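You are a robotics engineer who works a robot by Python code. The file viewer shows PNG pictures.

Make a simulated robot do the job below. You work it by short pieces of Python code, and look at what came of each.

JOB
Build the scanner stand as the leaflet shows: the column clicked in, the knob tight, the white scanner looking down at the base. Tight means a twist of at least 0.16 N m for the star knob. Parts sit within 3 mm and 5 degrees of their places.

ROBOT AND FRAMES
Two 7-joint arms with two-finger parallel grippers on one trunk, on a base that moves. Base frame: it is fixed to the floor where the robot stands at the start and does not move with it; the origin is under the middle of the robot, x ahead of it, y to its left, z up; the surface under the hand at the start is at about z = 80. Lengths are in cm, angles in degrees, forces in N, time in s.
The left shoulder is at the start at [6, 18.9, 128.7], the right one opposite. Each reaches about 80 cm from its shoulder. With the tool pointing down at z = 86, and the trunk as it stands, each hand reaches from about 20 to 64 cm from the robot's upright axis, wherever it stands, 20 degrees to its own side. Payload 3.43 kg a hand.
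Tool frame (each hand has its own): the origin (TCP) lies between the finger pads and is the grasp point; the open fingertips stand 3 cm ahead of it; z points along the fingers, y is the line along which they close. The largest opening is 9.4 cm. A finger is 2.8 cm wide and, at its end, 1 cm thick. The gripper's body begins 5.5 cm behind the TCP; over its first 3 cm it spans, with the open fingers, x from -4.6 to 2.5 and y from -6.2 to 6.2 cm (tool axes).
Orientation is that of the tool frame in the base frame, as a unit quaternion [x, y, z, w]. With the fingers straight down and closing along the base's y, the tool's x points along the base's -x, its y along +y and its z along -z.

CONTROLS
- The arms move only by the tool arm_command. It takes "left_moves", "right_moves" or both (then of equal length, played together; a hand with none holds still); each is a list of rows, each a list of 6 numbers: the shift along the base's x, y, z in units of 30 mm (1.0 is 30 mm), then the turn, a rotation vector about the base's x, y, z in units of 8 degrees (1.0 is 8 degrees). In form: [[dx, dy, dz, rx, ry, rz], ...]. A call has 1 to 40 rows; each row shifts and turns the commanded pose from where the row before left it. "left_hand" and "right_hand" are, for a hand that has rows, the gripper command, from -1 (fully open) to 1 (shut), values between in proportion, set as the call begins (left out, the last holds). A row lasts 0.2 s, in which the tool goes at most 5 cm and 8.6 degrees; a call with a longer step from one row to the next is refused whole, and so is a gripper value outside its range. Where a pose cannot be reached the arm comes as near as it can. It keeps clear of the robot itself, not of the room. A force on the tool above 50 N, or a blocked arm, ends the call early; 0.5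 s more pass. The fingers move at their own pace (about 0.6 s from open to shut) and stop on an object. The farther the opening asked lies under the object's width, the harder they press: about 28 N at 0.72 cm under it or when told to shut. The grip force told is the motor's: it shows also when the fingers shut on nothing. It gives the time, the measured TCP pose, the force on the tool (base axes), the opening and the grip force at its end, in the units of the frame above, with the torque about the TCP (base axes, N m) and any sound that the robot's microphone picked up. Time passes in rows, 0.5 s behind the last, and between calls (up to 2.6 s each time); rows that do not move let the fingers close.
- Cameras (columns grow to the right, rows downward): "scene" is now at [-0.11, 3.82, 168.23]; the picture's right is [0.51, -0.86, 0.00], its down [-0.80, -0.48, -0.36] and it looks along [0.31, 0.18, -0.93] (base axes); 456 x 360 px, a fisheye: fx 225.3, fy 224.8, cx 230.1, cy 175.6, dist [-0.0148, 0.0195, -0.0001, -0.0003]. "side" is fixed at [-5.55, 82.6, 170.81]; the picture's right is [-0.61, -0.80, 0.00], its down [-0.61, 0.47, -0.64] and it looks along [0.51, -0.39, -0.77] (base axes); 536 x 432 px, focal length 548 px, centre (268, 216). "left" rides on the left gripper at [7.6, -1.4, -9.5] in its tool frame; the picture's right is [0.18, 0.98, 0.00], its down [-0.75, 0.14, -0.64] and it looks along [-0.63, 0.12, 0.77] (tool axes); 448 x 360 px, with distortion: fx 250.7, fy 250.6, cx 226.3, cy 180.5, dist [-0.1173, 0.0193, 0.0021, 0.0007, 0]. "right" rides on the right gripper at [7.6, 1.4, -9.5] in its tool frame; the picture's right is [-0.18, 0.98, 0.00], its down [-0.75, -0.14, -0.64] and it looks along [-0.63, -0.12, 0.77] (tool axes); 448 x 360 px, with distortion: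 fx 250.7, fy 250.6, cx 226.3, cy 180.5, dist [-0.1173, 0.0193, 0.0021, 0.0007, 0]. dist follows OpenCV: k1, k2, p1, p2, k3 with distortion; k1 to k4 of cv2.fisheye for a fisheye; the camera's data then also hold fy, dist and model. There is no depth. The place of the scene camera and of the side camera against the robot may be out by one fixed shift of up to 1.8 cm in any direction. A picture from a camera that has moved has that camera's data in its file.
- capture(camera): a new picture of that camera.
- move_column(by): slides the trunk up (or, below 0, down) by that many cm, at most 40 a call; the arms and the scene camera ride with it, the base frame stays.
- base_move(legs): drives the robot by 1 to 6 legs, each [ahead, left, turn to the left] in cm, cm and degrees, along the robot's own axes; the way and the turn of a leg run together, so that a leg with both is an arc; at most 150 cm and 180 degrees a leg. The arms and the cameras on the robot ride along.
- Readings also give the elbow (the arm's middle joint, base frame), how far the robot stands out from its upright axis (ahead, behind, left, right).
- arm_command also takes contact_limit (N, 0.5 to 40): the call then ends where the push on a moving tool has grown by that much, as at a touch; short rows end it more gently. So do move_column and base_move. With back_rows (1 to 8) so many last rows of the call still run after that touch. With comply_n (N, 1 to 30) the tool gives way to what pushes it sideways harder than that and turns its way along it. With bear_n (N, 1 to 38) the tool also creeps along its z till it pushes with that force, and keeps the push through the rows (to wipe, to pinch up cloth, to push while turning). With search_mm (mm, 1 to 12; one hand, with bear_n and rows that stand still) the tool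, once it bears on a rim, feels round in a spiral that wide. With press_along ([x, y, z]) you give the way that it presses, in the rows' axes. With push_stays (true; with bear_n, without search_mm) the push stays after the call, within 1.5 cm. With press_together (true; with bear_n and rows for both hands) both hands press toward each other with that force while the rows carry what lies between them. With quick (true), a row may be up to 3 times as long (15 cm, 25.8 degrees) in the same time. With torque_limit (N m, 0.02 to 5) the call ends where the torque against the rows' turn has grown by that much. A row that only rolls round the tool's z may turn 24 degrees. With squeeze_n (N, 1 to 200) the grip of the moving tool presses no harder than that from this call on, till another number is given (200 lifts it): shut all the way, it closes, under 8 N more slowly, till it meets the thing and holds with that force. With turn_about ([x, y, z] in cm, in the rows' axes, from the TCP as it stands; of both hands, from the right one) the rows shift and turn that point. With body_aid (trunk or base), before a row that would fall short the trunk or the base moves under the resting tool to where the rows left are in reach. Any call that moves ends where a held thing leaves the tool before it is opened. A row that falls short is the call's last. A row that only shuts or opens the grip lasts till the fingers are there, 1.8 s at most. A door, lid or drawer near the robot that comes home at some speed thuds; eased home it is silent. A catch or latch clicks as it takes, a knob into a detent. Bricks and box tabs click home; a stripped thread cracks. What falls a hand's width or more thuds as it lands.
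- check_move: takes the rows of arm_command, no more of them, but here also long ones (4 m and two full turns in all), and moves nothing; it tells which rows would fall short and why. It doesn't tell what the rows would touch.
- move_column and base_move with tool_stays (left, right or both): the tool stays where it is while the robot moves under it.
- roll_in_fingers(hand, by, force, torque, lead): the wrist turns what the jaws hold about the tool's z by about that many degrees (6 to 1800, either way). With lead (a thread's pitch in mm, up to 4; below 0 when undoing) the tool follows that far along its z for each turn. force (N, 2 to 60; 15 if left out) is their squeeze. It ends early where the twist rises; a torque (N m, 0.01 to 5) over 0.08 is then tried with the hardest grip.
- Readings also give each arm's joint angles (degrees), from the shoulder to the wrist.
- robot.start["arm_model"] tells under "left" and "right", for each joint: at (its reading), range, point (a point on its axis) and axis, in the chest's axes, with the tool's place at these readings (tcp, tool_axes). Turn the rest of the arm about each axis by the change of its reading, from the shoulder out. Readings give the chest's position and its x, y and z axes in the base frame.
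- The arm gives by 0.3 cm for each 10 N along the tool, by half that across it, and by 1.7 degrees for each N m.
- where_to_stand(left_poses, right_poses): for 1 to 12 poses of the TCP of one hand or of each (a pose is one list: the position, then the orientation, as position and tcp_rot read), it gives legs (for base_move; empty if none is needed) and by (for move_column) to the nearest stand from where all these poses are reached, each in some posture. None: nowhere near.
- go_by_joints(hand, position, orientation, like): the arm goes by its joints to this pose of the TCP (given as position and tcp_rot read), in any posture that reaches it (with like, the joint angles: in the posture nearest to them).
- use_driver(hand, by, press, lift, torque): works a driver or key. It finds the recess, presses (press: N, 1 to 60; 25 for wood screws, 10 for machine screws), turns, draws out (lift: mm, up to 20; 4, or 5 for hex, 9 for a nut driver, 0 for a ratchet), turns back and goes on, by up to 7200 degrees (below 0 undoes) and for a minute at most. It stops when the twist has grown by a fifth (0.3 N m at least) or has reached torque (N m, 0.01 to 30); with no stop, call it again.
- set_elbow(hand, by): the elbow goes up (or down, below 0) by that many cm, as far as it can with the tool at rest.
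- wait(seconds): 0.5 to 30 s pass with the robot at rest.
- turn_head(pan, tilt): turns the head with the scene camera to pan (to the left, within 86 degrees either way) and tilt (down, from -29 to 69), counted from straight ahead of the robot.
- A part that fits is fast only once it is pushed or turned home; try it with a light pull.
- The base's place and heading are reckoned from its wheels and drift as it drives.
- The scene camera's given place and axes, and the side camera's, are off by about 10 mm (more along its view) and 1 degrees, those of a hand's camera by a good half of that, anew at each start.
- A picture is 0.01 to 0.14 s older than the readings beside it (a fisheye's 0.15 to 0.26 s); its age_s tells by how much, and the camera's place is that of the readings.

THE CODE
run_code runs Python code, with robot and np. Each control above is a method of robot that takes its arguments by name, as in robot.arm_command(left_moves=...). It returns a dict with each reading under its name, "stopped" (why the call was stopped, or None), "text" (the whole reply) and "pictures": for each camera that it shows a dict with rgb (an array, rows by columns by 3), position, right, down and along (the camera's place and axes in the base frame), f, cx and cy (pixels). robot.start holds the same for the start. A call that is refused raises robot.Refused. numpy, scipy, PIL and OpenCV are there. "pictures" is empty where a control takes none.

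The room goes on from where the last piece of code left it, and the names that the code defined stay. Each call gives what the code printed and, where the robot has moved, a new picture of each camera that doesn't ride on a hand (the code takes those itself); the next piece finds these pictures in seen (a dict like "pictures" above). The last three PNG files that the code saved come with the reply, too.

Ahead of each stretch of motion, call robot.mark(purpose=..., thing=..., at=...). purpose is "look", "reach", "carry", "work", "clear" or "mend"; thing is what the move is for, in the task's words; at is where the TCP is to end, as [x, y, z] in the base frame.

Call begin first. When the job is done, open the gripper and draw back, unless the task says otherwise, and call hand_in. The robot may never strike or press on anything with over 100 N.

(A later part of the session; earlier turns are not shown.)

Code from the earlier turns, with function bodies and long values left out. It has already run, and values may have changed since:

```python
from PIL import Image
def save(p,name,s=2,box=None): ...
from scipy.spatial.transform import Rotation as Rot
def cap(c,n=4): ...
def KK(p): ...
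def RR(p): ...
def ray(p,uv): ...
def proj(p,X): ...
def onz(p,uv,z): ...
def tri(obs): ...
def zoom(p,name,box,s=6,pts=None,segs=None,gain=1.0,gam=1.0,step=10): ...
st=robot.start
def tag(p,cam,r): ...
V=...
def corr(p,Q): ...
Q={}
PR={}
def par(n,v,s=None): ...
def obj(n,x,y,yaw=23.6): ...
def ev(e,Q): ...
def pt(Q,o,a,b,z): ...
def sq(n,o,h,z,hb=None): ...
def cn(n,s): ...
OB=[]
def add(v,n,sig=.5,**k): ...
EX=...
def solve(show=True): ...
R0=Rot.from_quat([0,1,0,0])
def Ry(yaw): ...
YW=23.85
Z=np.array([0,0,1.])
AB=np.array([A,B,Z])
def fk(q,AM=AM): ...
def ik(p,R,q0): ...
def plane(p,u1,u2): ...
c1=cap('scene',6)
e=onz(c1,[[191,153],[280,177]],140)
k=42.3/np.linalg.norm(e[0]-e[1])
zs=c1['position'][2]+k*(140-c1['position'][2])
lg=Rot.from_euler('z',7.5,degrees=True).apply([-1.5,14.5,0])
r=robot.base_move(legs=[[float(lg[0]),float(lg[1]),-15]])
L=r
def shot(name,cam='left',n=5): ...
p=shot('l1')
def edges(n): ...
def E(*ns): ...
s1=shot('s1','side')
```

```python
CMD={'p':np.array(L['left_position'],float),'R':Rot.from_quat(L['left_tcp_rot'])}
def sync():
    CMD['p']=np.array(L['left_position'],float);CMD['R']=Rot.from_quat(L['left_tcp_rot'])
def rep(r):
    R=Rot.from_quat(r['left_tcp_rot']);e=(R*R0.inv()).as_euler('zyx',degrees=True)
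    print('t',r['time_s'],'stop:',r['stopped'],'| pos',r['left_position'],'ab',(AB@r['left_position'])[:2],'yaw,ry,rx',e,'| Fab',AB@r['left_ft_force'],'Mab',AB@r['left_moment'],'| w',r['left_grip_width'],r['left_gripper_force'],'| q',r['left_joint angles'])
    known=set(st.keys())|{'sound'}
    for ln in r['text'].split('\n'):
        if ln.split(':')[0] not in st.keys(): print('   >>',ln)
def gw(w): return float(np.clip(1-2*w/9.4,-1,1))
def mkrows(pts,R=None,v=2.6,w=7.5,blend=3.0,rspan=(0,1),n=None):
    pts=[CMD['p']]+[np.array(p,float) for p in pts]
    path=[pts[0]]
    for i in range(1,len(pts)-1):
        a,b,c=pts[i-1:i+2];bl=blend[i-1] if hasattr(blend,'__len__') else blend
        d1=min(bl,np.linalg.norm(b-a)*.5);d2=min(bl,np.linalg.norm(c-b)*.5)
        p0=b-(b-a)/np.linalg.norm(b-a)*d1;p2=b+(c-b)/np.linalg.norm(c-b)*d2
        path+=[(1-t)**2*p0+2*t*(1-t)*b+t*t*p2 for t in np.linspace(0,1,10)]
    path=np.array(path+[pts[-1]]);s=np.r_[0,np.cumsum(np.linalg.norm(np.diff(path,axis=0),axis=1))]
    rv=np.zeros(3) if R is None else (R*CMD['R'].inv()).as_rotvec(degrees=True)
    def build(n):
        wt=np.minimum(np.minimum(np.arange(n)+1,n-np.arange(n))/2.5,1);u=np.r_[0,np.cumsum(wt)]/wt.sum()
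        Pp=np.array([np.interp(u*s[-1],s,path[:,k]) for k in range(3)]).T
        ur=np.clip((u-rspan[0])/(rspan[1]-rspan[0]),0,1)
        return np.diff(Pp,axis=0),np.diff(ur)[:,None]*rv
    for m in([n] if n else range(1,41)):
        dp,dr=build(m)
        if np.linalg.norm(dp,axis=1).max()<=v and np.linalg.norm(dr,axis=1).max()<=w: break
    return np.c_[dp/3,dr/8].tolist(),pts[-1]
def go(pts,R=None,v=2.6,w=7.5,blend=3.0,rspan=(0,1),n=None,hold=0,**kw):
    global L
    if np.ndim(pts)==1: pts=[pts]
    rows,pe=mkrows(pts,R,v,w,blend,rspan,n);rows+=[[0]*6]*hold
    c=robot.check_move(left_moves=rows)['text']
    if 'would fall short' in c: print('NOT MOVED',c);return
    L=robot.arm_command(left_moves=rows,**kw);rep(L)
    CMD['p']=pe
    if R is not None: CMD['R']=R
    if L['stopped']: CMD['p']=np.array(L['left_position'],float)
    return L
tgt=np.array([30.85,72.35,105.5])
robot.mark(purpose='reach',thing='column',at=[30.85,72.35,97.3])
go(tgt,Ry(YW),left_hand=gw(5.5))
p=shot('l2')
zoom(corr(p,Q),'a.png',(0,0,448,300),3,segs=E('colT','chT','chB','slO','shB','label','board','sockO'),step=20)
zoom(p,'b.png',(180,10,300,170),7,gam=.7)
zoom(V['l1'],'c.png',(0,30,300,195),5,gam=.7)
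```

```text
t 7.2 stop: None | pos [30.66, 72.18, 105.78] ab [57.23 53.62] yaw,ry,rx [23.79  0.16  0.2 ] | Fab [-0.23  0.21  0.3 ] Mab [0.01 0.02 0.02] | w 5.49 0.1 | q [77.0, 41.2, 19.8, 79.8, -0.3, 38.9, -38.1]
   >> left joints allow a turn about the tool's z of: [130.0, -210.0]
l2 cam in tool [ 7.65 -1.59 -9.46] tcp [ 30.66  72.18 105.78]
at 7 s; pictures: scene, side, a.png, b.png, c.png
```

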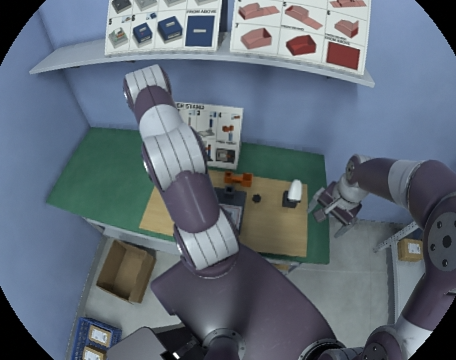

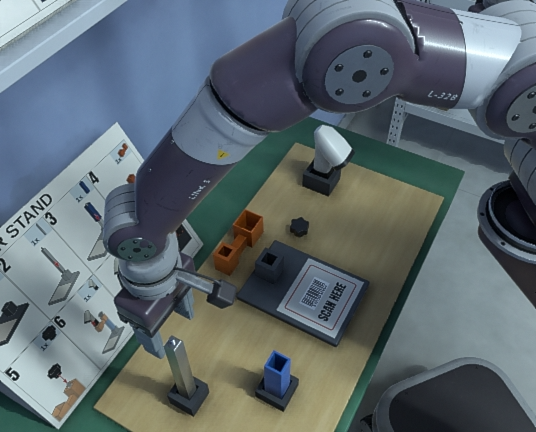

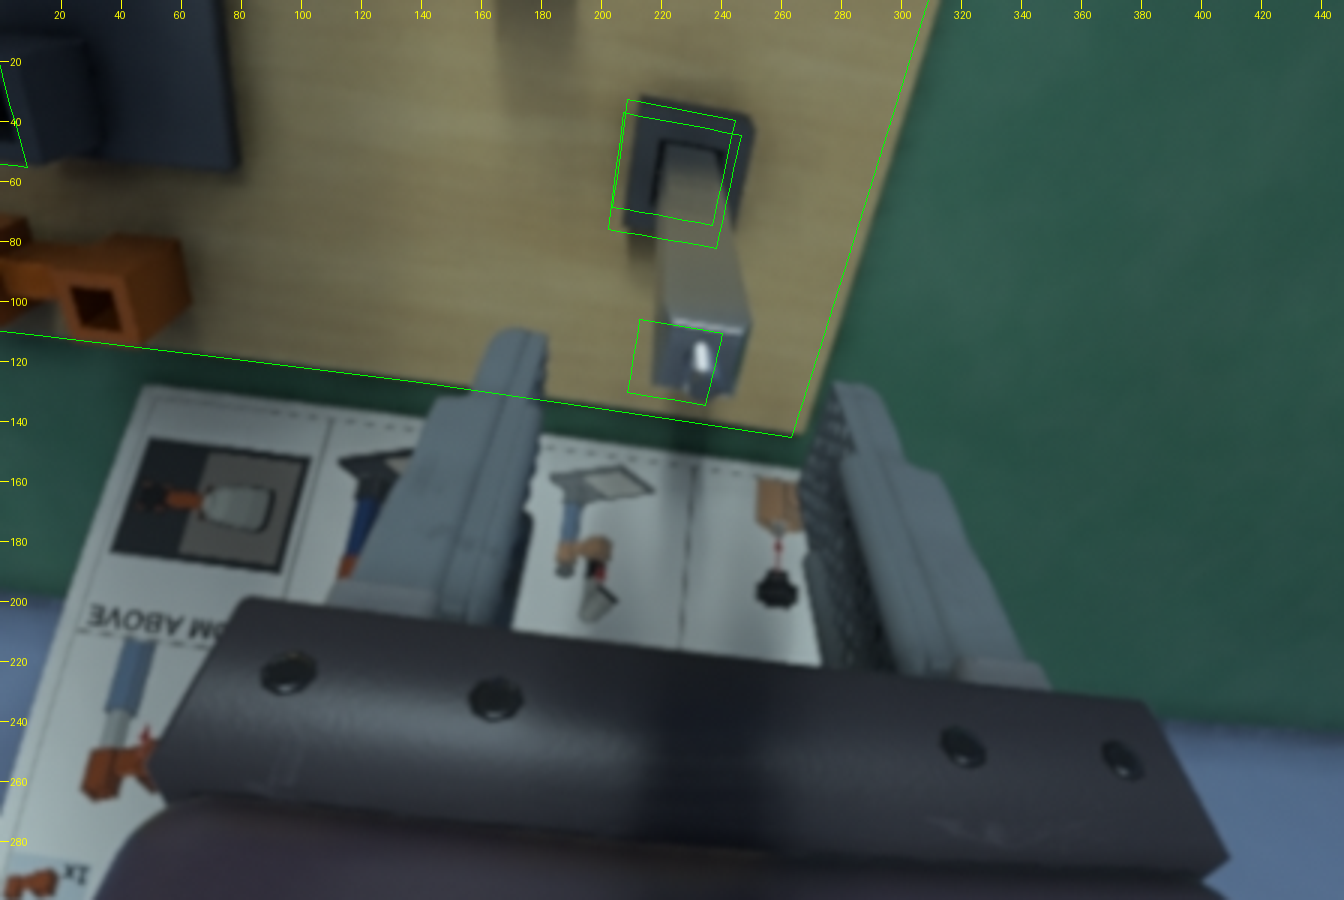

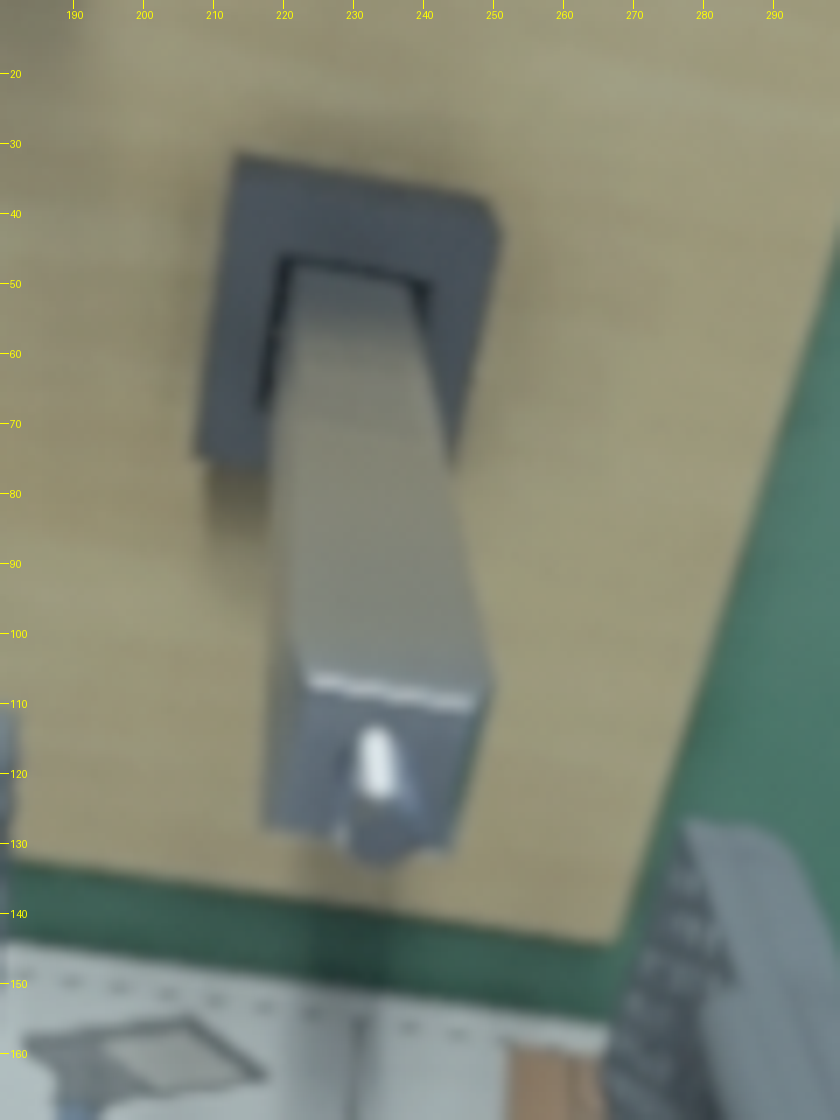

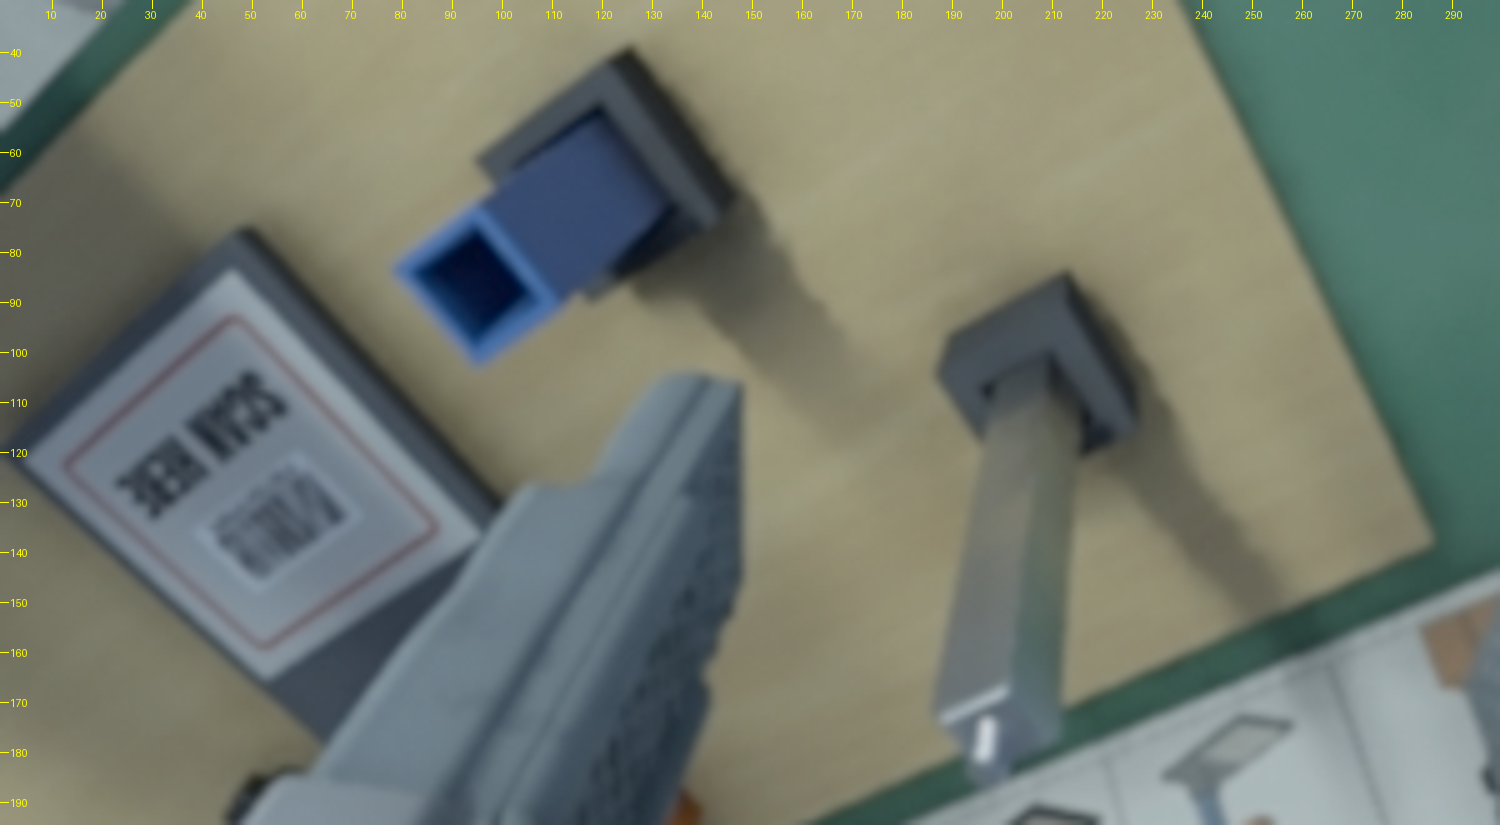

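```python
CT=np.array([7.6,-1.44,-9.5])
def corr(p,Q):
    c=p['cam']; q=dict(p); dt=np.array([Q[c+'_t'+a] for a in'xyz']); dr=np.radians([Q[c+'_r'+a] for a in'xyz'])
    pos=p['position']
    if c=='left': pos=.5*(pos+p['tcp']+p['R']@CT)
    if c in('left','right'): dt=p['R']@dt; dr=p['R']@dr
    if 'id' in p:
        dt=dt+np.array([Q[p['id']+'_t'+a] for a in'xyz']);dr=dr+np.radians([Q[p['id']+'_r'+a] for a in'xyz'])
    M=Rot.from_rotvec(dr).as_matrix();pos=pos+dt
    if p.get('old'):
        O=Rot.from_euler('z',Q['odw'],degrees=True).as_matrix();pos=O@pos+[Q['odx'],Q['ody'],0];M=O@M
    q['position']=pos
    for k in('right','down','along'): q[k]=M@p[k]
    return q
for n in('odx','ody','odw'): par(n,0,.4)
for k in('l0','r0','c0'): V[k]['old']=True
def free(k):
    V[k]['id']=k
    for a in'xyz': par(k+'_t'+a,0,.07);par(k+'_r'+a,0,.12)
for k in('l0','l1','l2'): free(k)
Rt=np.mean([RR(V[k])@V[k]['R'] for k in('l0','l1','l2')],0);print(Rt.round(4).tolist())
def toolview(p):
    q={k:v for k,v in p.items() if k not in('id','old')};q.update(position=CT.copy(),tcp=np.zeros(3),R=np.eye(3),right=Rt[0],down=Rt[1],along=Rt[2]);return q
V['t']=toolview(V['l2'])
add('s0','label',mp=(334,338),mm=(364,282));add('s0','red',mp=(332,330),mm=(356,284.3));add('s0','shB',mp=(283,411.3));add('s0','shT',mm=(298.5,378.7));add('s0','plate0',mp=(336,347))
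add('l1','label',mp=(45.7,83),mm=(3.7,121),pm=(53,165.5),pp=(96,137));add('l1','red',mp=(46,92),mm=(11.7,122.5),pm=(52,160),pp=(87.5,135.2))
add('l1','slO',mm=(78,83.2),mp=(95,70),pp=(111.5,90.7),pm=(95,103));add('l1','shB',mp=(125.5,38.5),pp=(147.3,69));add('l1','shT',mm=(94,61.2),pm=(117.7,90.3))
add('l1','chB',mp=(212.7,83.3),mm=(189,96.5));add('l1','chT',mm=(186,104.3),pp=(227,115));add('l1','board',pp=(286.8,138.3));add('l1','colT',1,mm=(186,173.5),mp=(202,166),pp=(211.5,178))
add('l2','colT',.7,mm=(222,105.5),mp=(249,109.5),pp=(244,131.8),pm=(216.5,128));add('l2','chB',mm=(212.7,31),mp=(249,37.8));add('l2','chT',mp=(251.7,43),pm=(206.7,75));add('l2','board',pp=(267.3,144.7))
add('l2','plate0',1,pp=(79.5,55.5));add('l2','hubB',1,mp=(59,79),pp=(63.5,100));add('l2','hubO',1,mm=(19.5,88.5),mp=(42,90.5),pp=(45,115))
def show(*ns): print(', '.join(f'{n}={Q[n]:.2f}' for n in ns))
solve()
ims=[]
for k,w in(('l1',9.41),('l2',5.49)):
    t=corr(toolview(V[k]),Q);sg=[]
    for s in(-1,1):
        y=s*w/2;sg+=[([1.4,y,3],[-1.4,y,3]),([1.4,y,3],[1.4,y,-3]),([-1.4,y,3],[-1.4,y,-3]),([1.4,y,3],[1.4,y+s,3]),([1.4,y,0],[-1.4,y,0])]
    ims.append(np.array(zoom(t,None,(80,90,360,240),5,segs=sg,gam=.6)))
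Image.fromarray(np.vstack(ims)).save('a.png')
```

```text
[[0.1854, 0.9827, 0.0017], [-0.752, 0.143, -0.6434], [-0.6325, 0.118, 0.7655]]
cost 63.20861581248381 406
left_tx=0.20±0.19, left_rx=-0.45±0.15, left_ty=0.05±0.19, left_ry=0.03±0.18, left_tz=-0.24±0.29, left_rz=0.22±0.23, right_tx=0.11±0.28, right_rx=-0.23±0.29, right_ty=-0.06±0.32, right_ry=-0.10±0.28, right_tz=-0.01±0.28, right_rz=-0.25±0.25, side_tx=-0.25±0.33, side_rx=0.41±0.16, side_ty=-0.34±0.32, side_ry=-0.11±0.17, side_tz=-1.66±0.45, side_rz=0.63±0.25, scene_tx=-0.43±0.76, scene_rx=-0.93±0.47, scene_ty=-0.61±0.82, scene_ry=0.37±0.47, scene_tz=-0.88±0.73, scene_rz=0.63±0.35, z0=79.95±0.41, bdx=36.73±0.23, bdy=45.48±0.24, bdw=24.20±0.24, sox=41.39±0.23, soy=47.56±0.23, sow=24.14±0.28, cox=30.21±0.17, coy=72.50±0.17, cow=24.13±1.03, chx=30.23±0.18, chy=72.44±0.17, chw=24.15±0.43, slx=22.53±0.19, sly=60.12±0.20, slw=24.26±0.60, shx=22.52±0.20, shy=60.10±0.20, shw=23.79±0.47, arx=48.42±0.24, ary=52.82±0.23, arw=24.15±0.44, knx=46.24±0.28, kny=36.37±0.29, knw=23.60±0.10, scx=54.43±0.33, scy=23.48±0.36, scw=24.40±0.91, bda=18.13±0.12, bdb=36.32±0.21, bf=2.83±0.07, bn=17.46±0.14, bb=7.36±0.07, bh=1.51±0.08, lf=5.00±0.07, ln=16.75±0.12, lb=6.57±0.05, rf=6.09±0.07, rn=15.69±0.11, rb=5.39±0.05, soo=1.96±0.03, soi=1.09±0.04, soh=6.00±0.11, cow_=0.92±0.02, coh=19.78±0.20, cho=2.34±0.02, chh=3.33±0.10, slo=1.47±0.02, sli=1.12±0.03, slh=10.91±0.13, sho=2.62±0.03, shh=2.32±0.11, aro=1.65±0.03, ari=0.97±0.04, arh=4.97±0.11, cud=8.59±0.09, cua=2.09±0.05, cub=2.28±0.04, cuh=4.96±0.10, knh=2.64±0.14, sca=3.14±0.06, scb=3.04±0.08, sch=3.84±0.15, odx=-0.19±0.23, ody=0.20±0.17, odw=0.09±0.16, l0_tx=0.00±0.07, l0_rx=0.02±0.10, l0_ty=0.01±0.07, l0_ry=-0.00±0.11, l0_tz=0.01±0.06, l0_rz=-0.03±0.11, l1_tx=-0.00±0.07, l1_rx=0.12±0.11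, l1_ty=0.02±0.07, l1_ry=0.03±0.10, l1_tz=-0.02±0.06, l1_rz=-0.04±0.10, l2_tx=0.01±0.07, l2_rx=-0.06±0.11, l2_ty=-0.02±0.07, l2_ry=-0.08±0.11, l2_tz=0.02±0.06, l2_rz=0.04±0.11
l0 shTpp [ 1.6  -0.15]
l2 hubOmm [-2.46  1.15]
at 7 s; pictures: a.png
```

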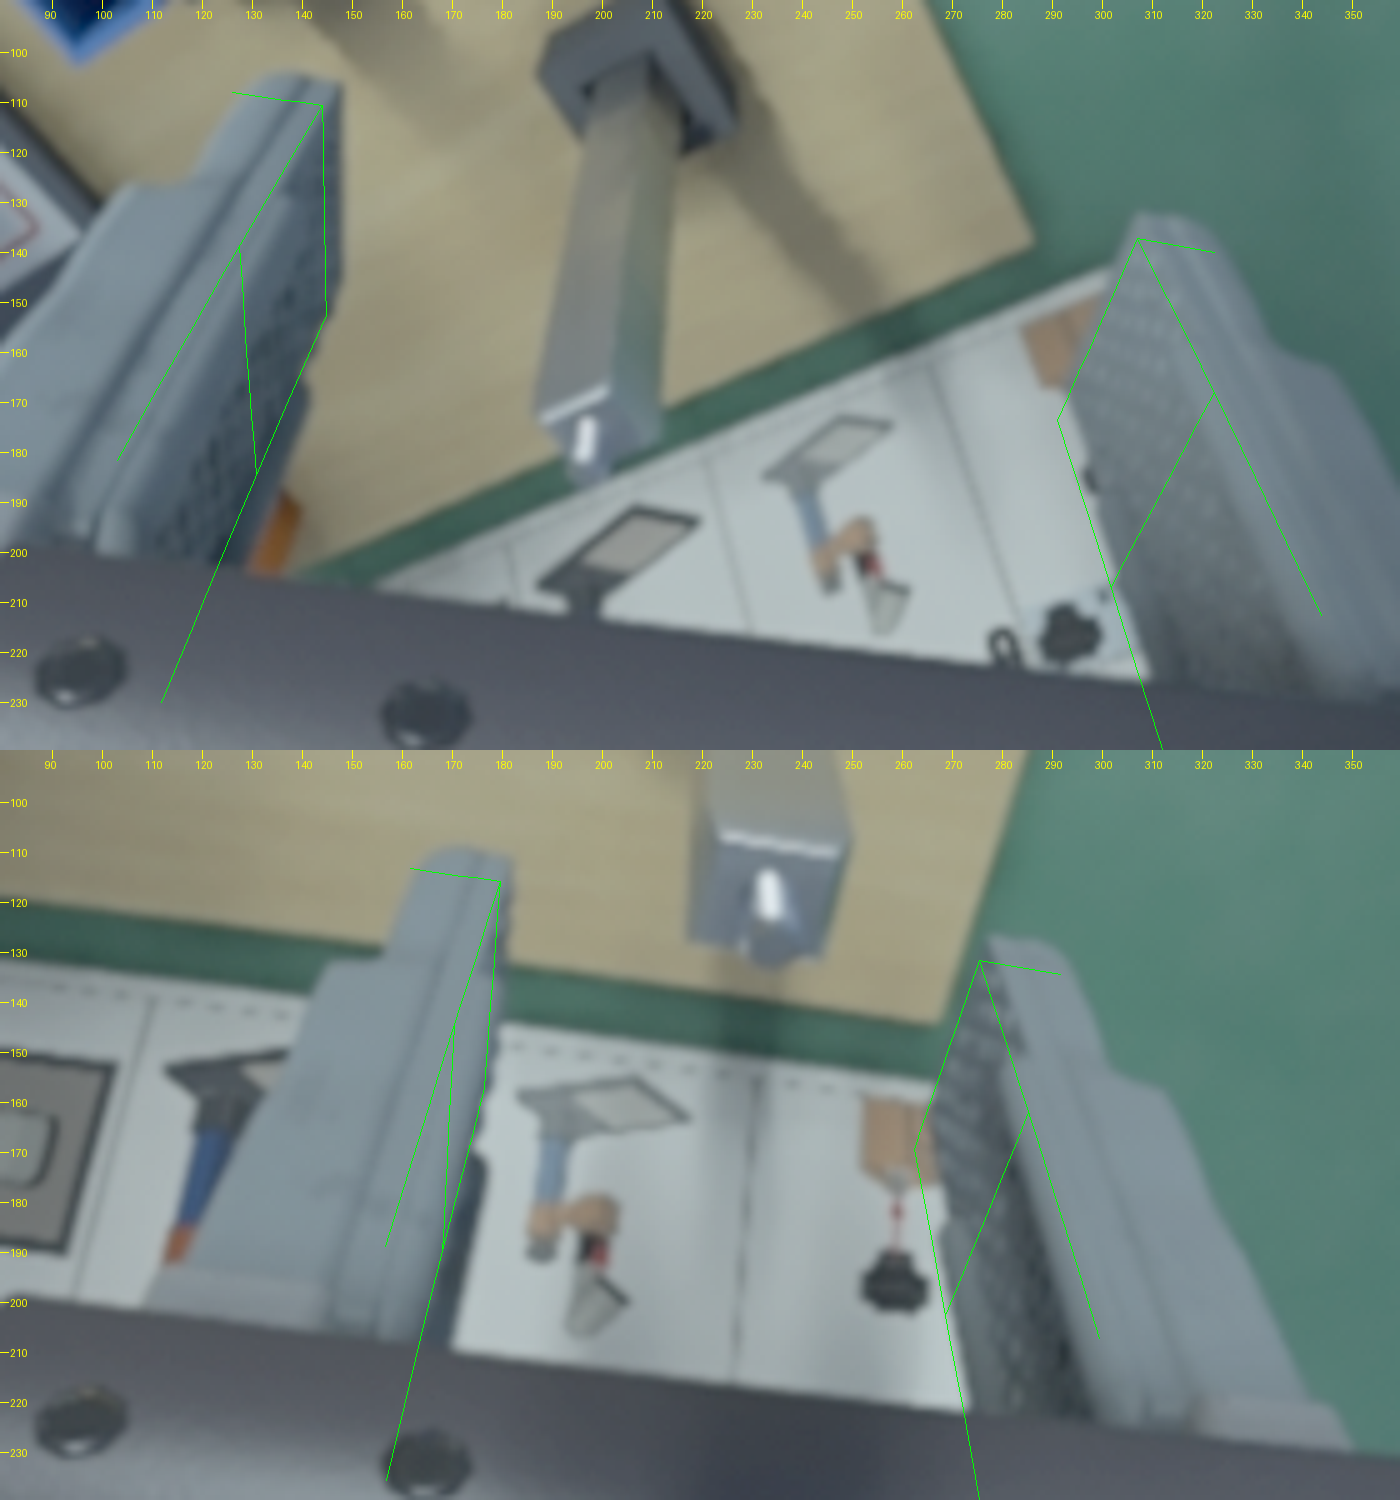

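```python
for n in('tx','ty','tw'): par(n,0,1e-4)
par('ftz',3,.08);par('ftx',1.38,.08);par('fwb',0,.03);par('scx_',2.5,2);par('scz_',-6,2);par('scy1',2,2);par('scy2',4,2)
def fing(w,s,near=None,far=None):
    if near: OB.append(('t',('t','ftx',f'{s}*({w/2}+fwb)','ftz'),near,.6,f'fn{w}{s}'))
    if far: OB.append(('t',('t','-ftx',f'{s}*({w/2}+fwb)','ftz'),far,1.,f'ff{w}{s}'))
fing(9.41,-1,(148,106),(148,145));fing(9.41,1,(306.7,131.7),(293,167));fing(5.49,-1,(182.3,111));fing(5.49,1,(277,126.3),(265,163))
EX+=[lambda Q:np.array([Q[k+'w']-Q['bdw'] for k in('ch','sh','co','sl')])/.4]
solve()
t=corr(V['t'],Q)
for uv in[(95.5,223.5),(164.5,232.7),(320,248.7),(373.5,253),(80,198.5),(380,233),(48,254),(409.5,285)]:
    d=ray(t,uv)[0];print(t['position']+d*(2.5-t['position'][0])/d[0])
```

```text
cost 67.41579388101214 434
left_tx=0.03±0.07, left_rx=-0.47±0.14, left_ty=-0.05±0.05, left_ry=0.06±0.17, left_tz=-0.68±0.12, left_rz=0.28±0.18, right_tx=0.13±0.26, right_rx=-0.36±0.28, right_ty=-0.07±0.30, right_ry=-0.21±0.27, right_tz=-0.22±0.26, right_rz=-0.21±0.23, side_tx=0.02±0.25, side_rx=0.45±0.16, side_ty=-0.47±0.24, side_ry=-0.07±0.17, side_tz=-1.32±0.37, side_rz=0.58±0.20, scene_tx=-0.37±0.74, scene_rx=-0.86±0.46, scene_ty=-0.61±0.81, scene_ry=0.30±0.47, scene_tz=-0.80±0.71, scene_rz=0.60±0.33, z0=80.47±0.27, bdx=36.81±0.17, bdy=45.49±0.17, bdw=24.14±0.20, sox=41.48±0.19, soy=47.53±0.17, sow=24.10±0.23, cox=30.34±0.11, coy=72.41±0.08, cow=24.13±0.42, chx=30.36±0.11, chy=72.36±0.09, chw=24.11±0.33, slx=22.67±0.11, sly=60.07±0.11, slw=24.16±0.38, shx=22.66±0.11, shy=60.06±0.11, shw=23.93±0.35, arx=48.49±0.21, ary=52.78±0.16, arw=24.10±0.41, knx=46.29±0.23, kny=36.36±0.23, knw=23.60±0.10, scx=54.44±0.29, scy=23.52±0.30, scw=24.36±0.90, bda=18.08±0.11, bdb=36.21±0.20, bf=2.82±0.07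, bn=17.41±0.13, bb=7.34±0.07, bh=1.49±0.08, lf=4.99±0.07, ln=16.71±0.11, lb=6.55±0.05, rf=6.07±0.07, rn=15.65±0.11, rb=5.37±0.05, soo=1.95±0.03, soi=1.09±0.04, soh=5.98±0.11, cow_=0.92±0.02, coh=19.76±0.20, cho=2.34±0.02, chh=3.33±0.10, slo=1.47±0.02, sli=1.12±0.03, slh=10.91±0.13, sho=2.62±0.03, shh=2.32±0.11, aro=1.64±0.03, ari=0.96±0.04, arh=4.96±0.11, cud=8.57±0.09, cua=2.08±0.05, cub=2.27±0.04, cuh=4.94±0.10, knh=2.62±0.14, sca=3.14±0.06, scb=3.03±0.08, sch=3.84±0.15, odx=-0.15±0.22, ody=0.26±0.17, odw=0.08±0.16, l0_tx=0.00±0.07, l0_rx=0.02±0.10, l0_ty=0.01±0.07, l0_ry=0.01±0.11, l0_tz=0.00±0.06, l0_rz=-0.02±0.11, l1_tx=0.02±0.06, l1_rx=0.15±0.11, l1_ty=0.04±0.07, l1_ry=0.00±0.10, l1_tz=-0.02±0.06, l1_rz=-0.01±0.10, l2_tx=-0.01±0.06, l2_rx=-0.09±0.11, l2_ty=-0.05±0.07, l2_ry=-0.06±0.10, l2_tz=0.01±0.06, l2_rz=0.04±0.11, tx=0.00±0.00, ty=0.00±0.00, tw=-0.00±0.00, ftz=3.03±0.08, ftx=1.34±0.03, fwb=0.01±0.03, scx_=2.50±2.00, scz_=-6.00±2.00, scy1=2.00±2.00, scy2=4.00±2.00
l0 shTpp [ 1.64 -0.21]
l2 hubOmm [-2.5   1.14]
[ 2.5  -3.8  -6.29]
[ 2.5  -2.08 -6.3 ]
[ 2.5   2.06 -6.3 ]
[ 2.5   3.77 -6.3 ]
[ 2.5  -4.5  -5.54]
[ 2.5   4.41 -5.51]
[ 2.5  -4.5  -7.29]
[ 2.5   4.47 -7.28]
at 7 s; pictures: none, as the robot has not moved
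```

```python
par('gbx',2.5,.05);par('gbz',-5.5,.05);par('gby',4.5,1);PR['scx_']=(2.53,.05)
for uv,y in[((95.5,223.5),'-scy2'),((164.5,232.7),'-scy1'),((320,248.7),'scy1'),((373.5,253),'scy2')]: OB.append(('t',('t','scx_',y,'scz_'),uv,1,'screw'))
OB.append(('t',('t','gbx','-gby','gbz'),(80,198.5),1.5,'gb'));OB.append(('t',('t','gbx','gby','gbz'),(381,233),1.5,'gb'))
solve(False);show('cox','coy','z0','coh','cow','sow')
YW=24.1;A=np.array([np.cos(np.radians(YW)),np.sin(np.radians(YW)),0]);B=np.array([-A[1],A[0],0]);AB=np.array([A,B,Z])
sync()
g=np.array([Q['cox'],Q['coy'],97.7])
go([g+[0,0,5],g],Ry(YW),v=2)
p=shot('l3')
zoom(corr(p,Q),'a.png',(120,0,340,230),5,segs=E('colT','chT'),step=20,gam=.7)
```

```text
cox=30.33, coy=72.41, z0=80.49, coh=19.74, cow=24.11, sow=24.08
t 8.8 stop: None | pos [30.37, 72.38, 97.64] ab [57.28 53.67] yaw,ry,rx [24.37 -0.41 -0.26] | Fab [ 0.56  0.52 -0.4 ] Mab [-0.01  0.    0.01] | w 5.49 0.0 | q [77.7, 51.9, 22.2, 74.0, 1.0, 31.8, -39.3]
   >> left joints allow a turn about the tool's z of: [130.0, -210.0]
l3 cam in tool [ 7.61 -1.4  -9.54] tcp [30.37 72.38 97.64]
at 9 s; pictures: scene, side, a.png
```

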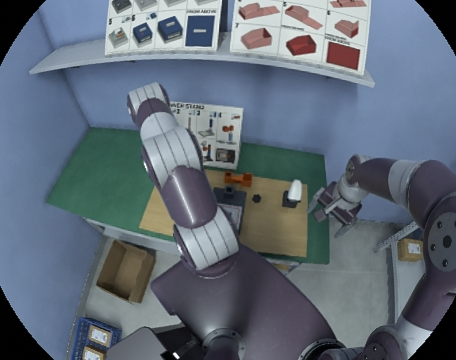

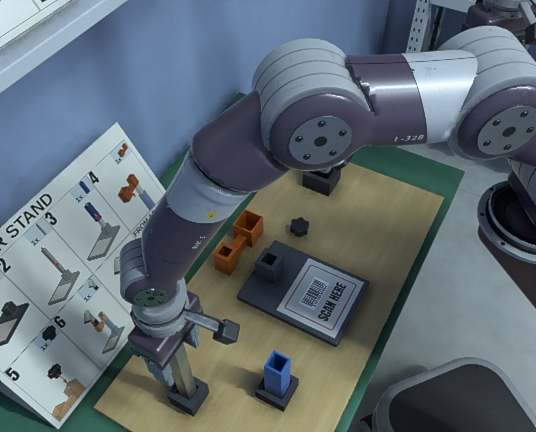

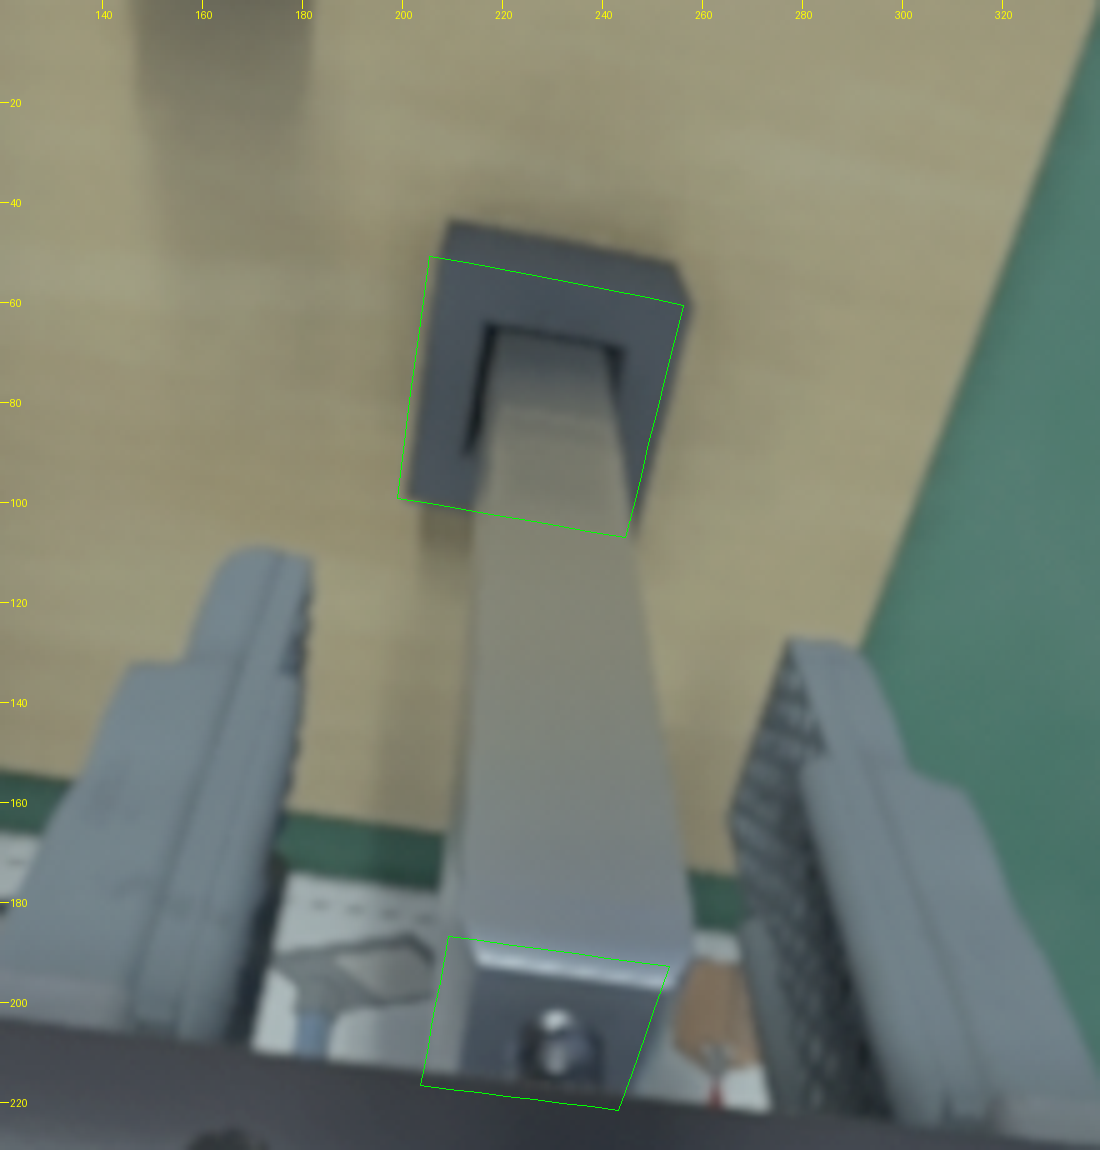

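```python
def grip(val,**kw):
    global L
    L=robot.arm_command(left_moves=[[0]*6],left_hand=val,**kw);rep(L)
go(CMD['p']+B*.1,n=3,left_hand=1,hold=1)
shot('l4')
assert 1.4<L['left_grip_width']<2.3
so=np.array([Q['sox'],Q['soy'],0])
robot.mark(purpose='carry',thing='column',at=[so[0],so[1],99.5])
g=CMD['p'].copy()
go([g+Z*9.5,so+Z*107,so+Z*105],Ry(YW),blend=[4.5,2])
p=shot('l5');s=shot('s5','side')
zoom(corr(p,Q),'a.png',(0,0,448,230),3,segs=E('sockO','sockI','plate','hubO','hubI','cupT','label'),step=20,gam=.7)
zoom(p,'b.png',(170,20,300,130),9,gam=.6)
zoom(corr(s,Q),'c.png',(220,150,330,300),7,gam=.7)
```

```text
t 9.9 stop: None | pos [30.38, 72.37, 97.67] ab [57.28 53.66] yaw,ry,rx [24.48 -0.3  -0.29] | Fab [-0.79 -0.3   0.8 ] Mab [ 0.07  0.03 -0.02] | w 2.42 27.8 | q [77.8, 52.1, 22.1, 73.8, 0.8, 32.1, -39.3]
   >> left joints allow a turn about the tool's z of: [130.0, -210.0]
l4 cam in tool [ 7.71 -1.31 -9.47] tcp [30.38 72.37 97.67]
Traceback (most recent call last):
  File "code18", line 7, in <module>
    assert 1.4<L['left_grip_width']<2.3
           ^^^^^^^^^^^^^^^^^^^^^^^^^^^^
AssertionError
at 10 s; pictures: scene, side
```

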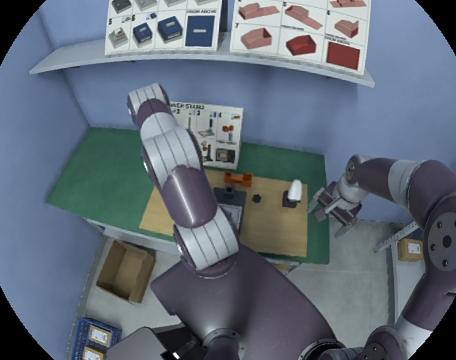

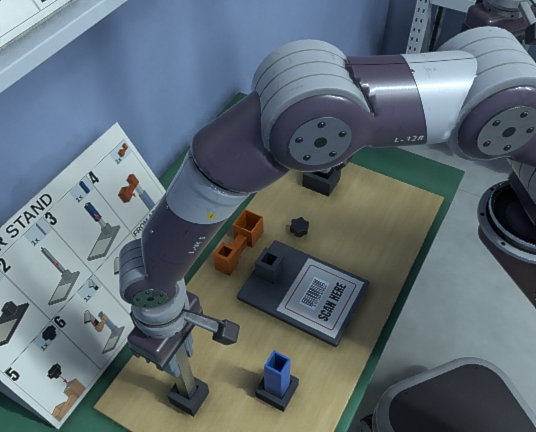

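```python
zoom(V['l4'],'a.png',(120,0,340,230),5,step=20,gam=.7)
zoom(cap('side'),'b.png',(120,300,260,425),7,gam=.7)
```

```text
at 10 s; pictures: a.png, b.png
```

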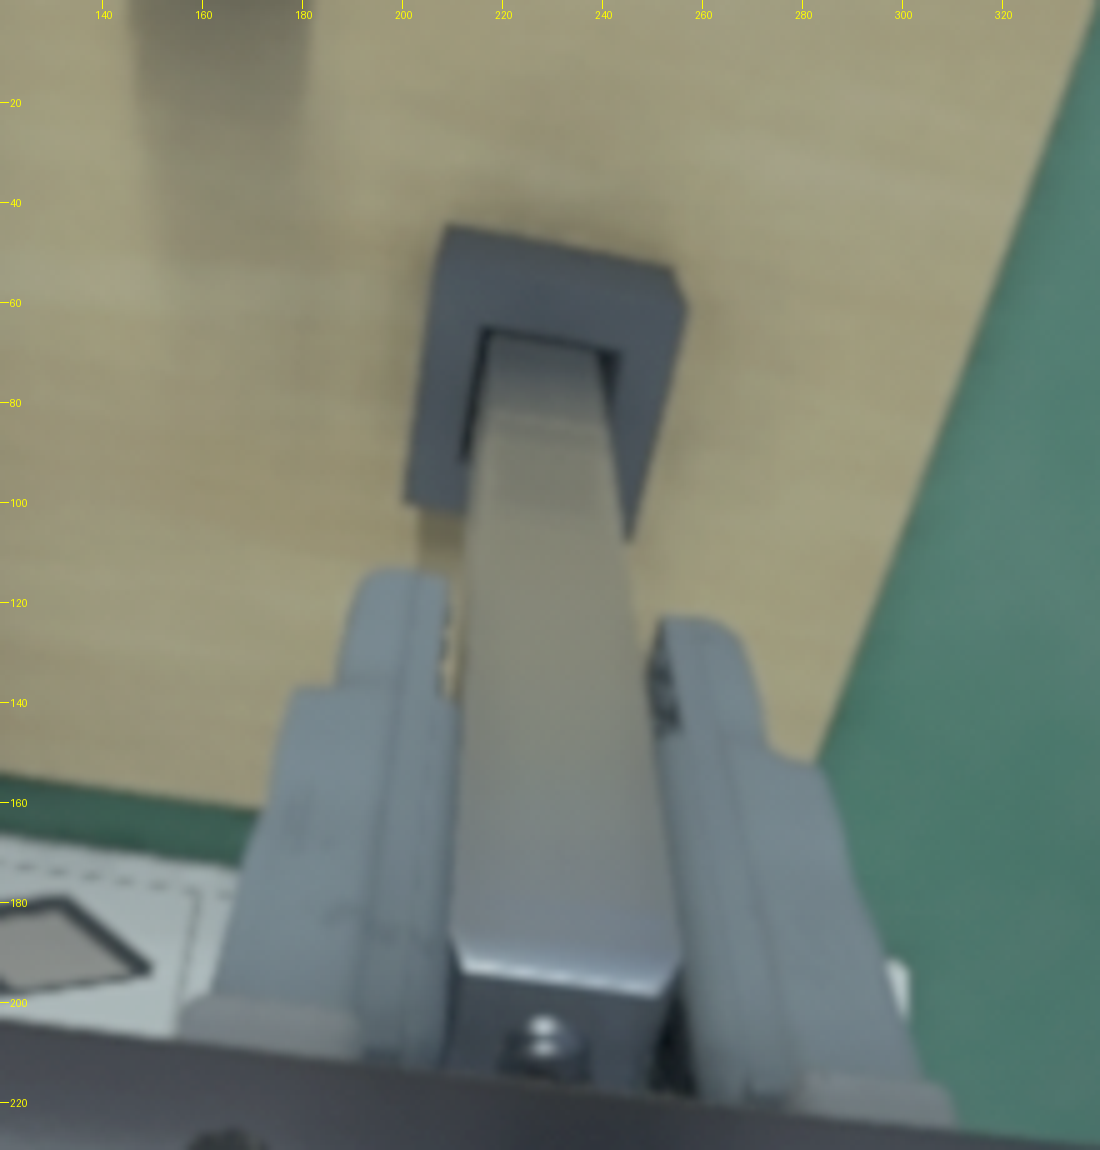

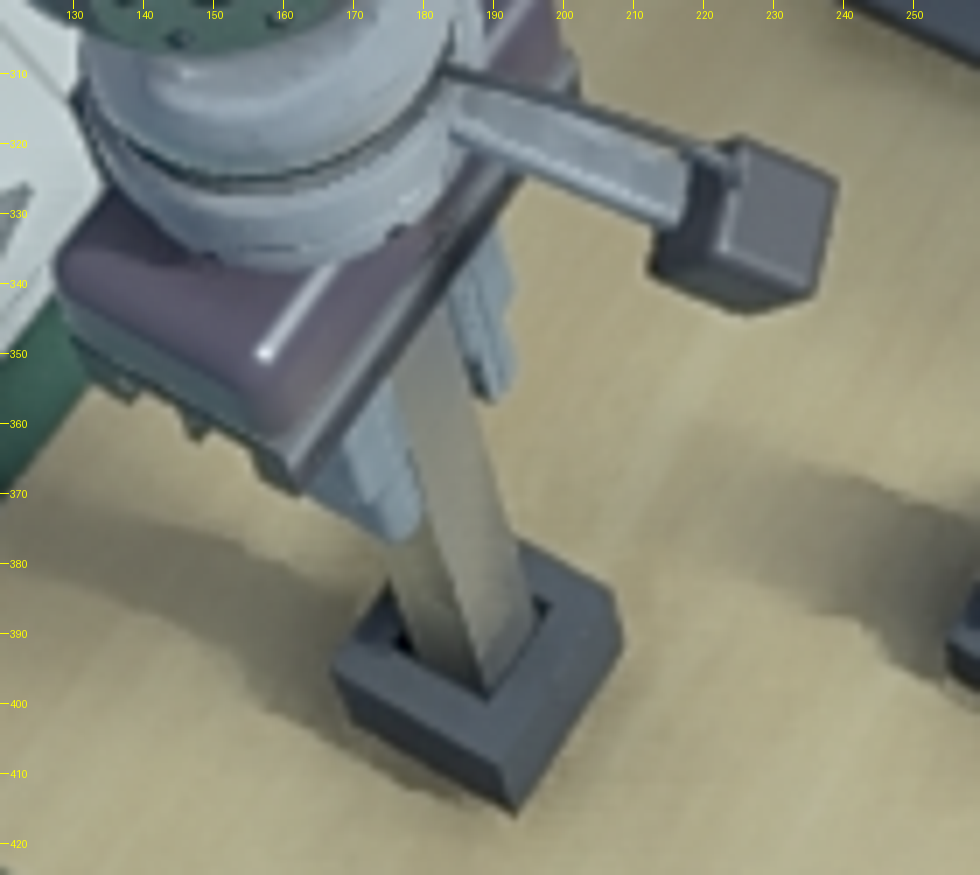

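```python
so=np.array([Q['sox'],Q['soy'],0])
robot.mark(purpose='carry',thing='column',at=[so[0],so[1],99.5])
g=CMD['p'].copy()
go([g+Z*9.5,so+Z*107,so+Z*105],Ry(YW),blend=[4.5,2])
p=shot('l5');s=shot('s5','side')
zoom(corr(p,Q),'a.png',(0,0,448,230),3,segs=E('sockO','sockI','plate','hubO','hubI','cupT','label'),step=20,gam=.7)
zoom(p,'b.png',(170,20,300,130),9,gam=.6)
zoom(corr(s,Q),'c.png',(220,150,330,300),7,gam=.7)
```

```text
t 13.6 stop: None | pos [41.5, 47.4, 104.88] ab [57.24 26.32] yaw,ry,rx [24.13 -0.27 -0.18] | Fab [-0.12 -0.27 -1.  ] Mab [-0.   -0.01  0.  ] | w 2.41 28.0 | q [41.4, 25.4, 30.5, 100.6, 0.6, 23.3, -2.7]
   >> left joints allow a turn about the tool's z of: [170.0, -170.0]
l5 cam in tool [ 7.53 -1.58 -9.5 ] tcp [ 41.5   47.4  104.88]
at 14 s; pictures: scene, side, a.png, b.png, c.png
```

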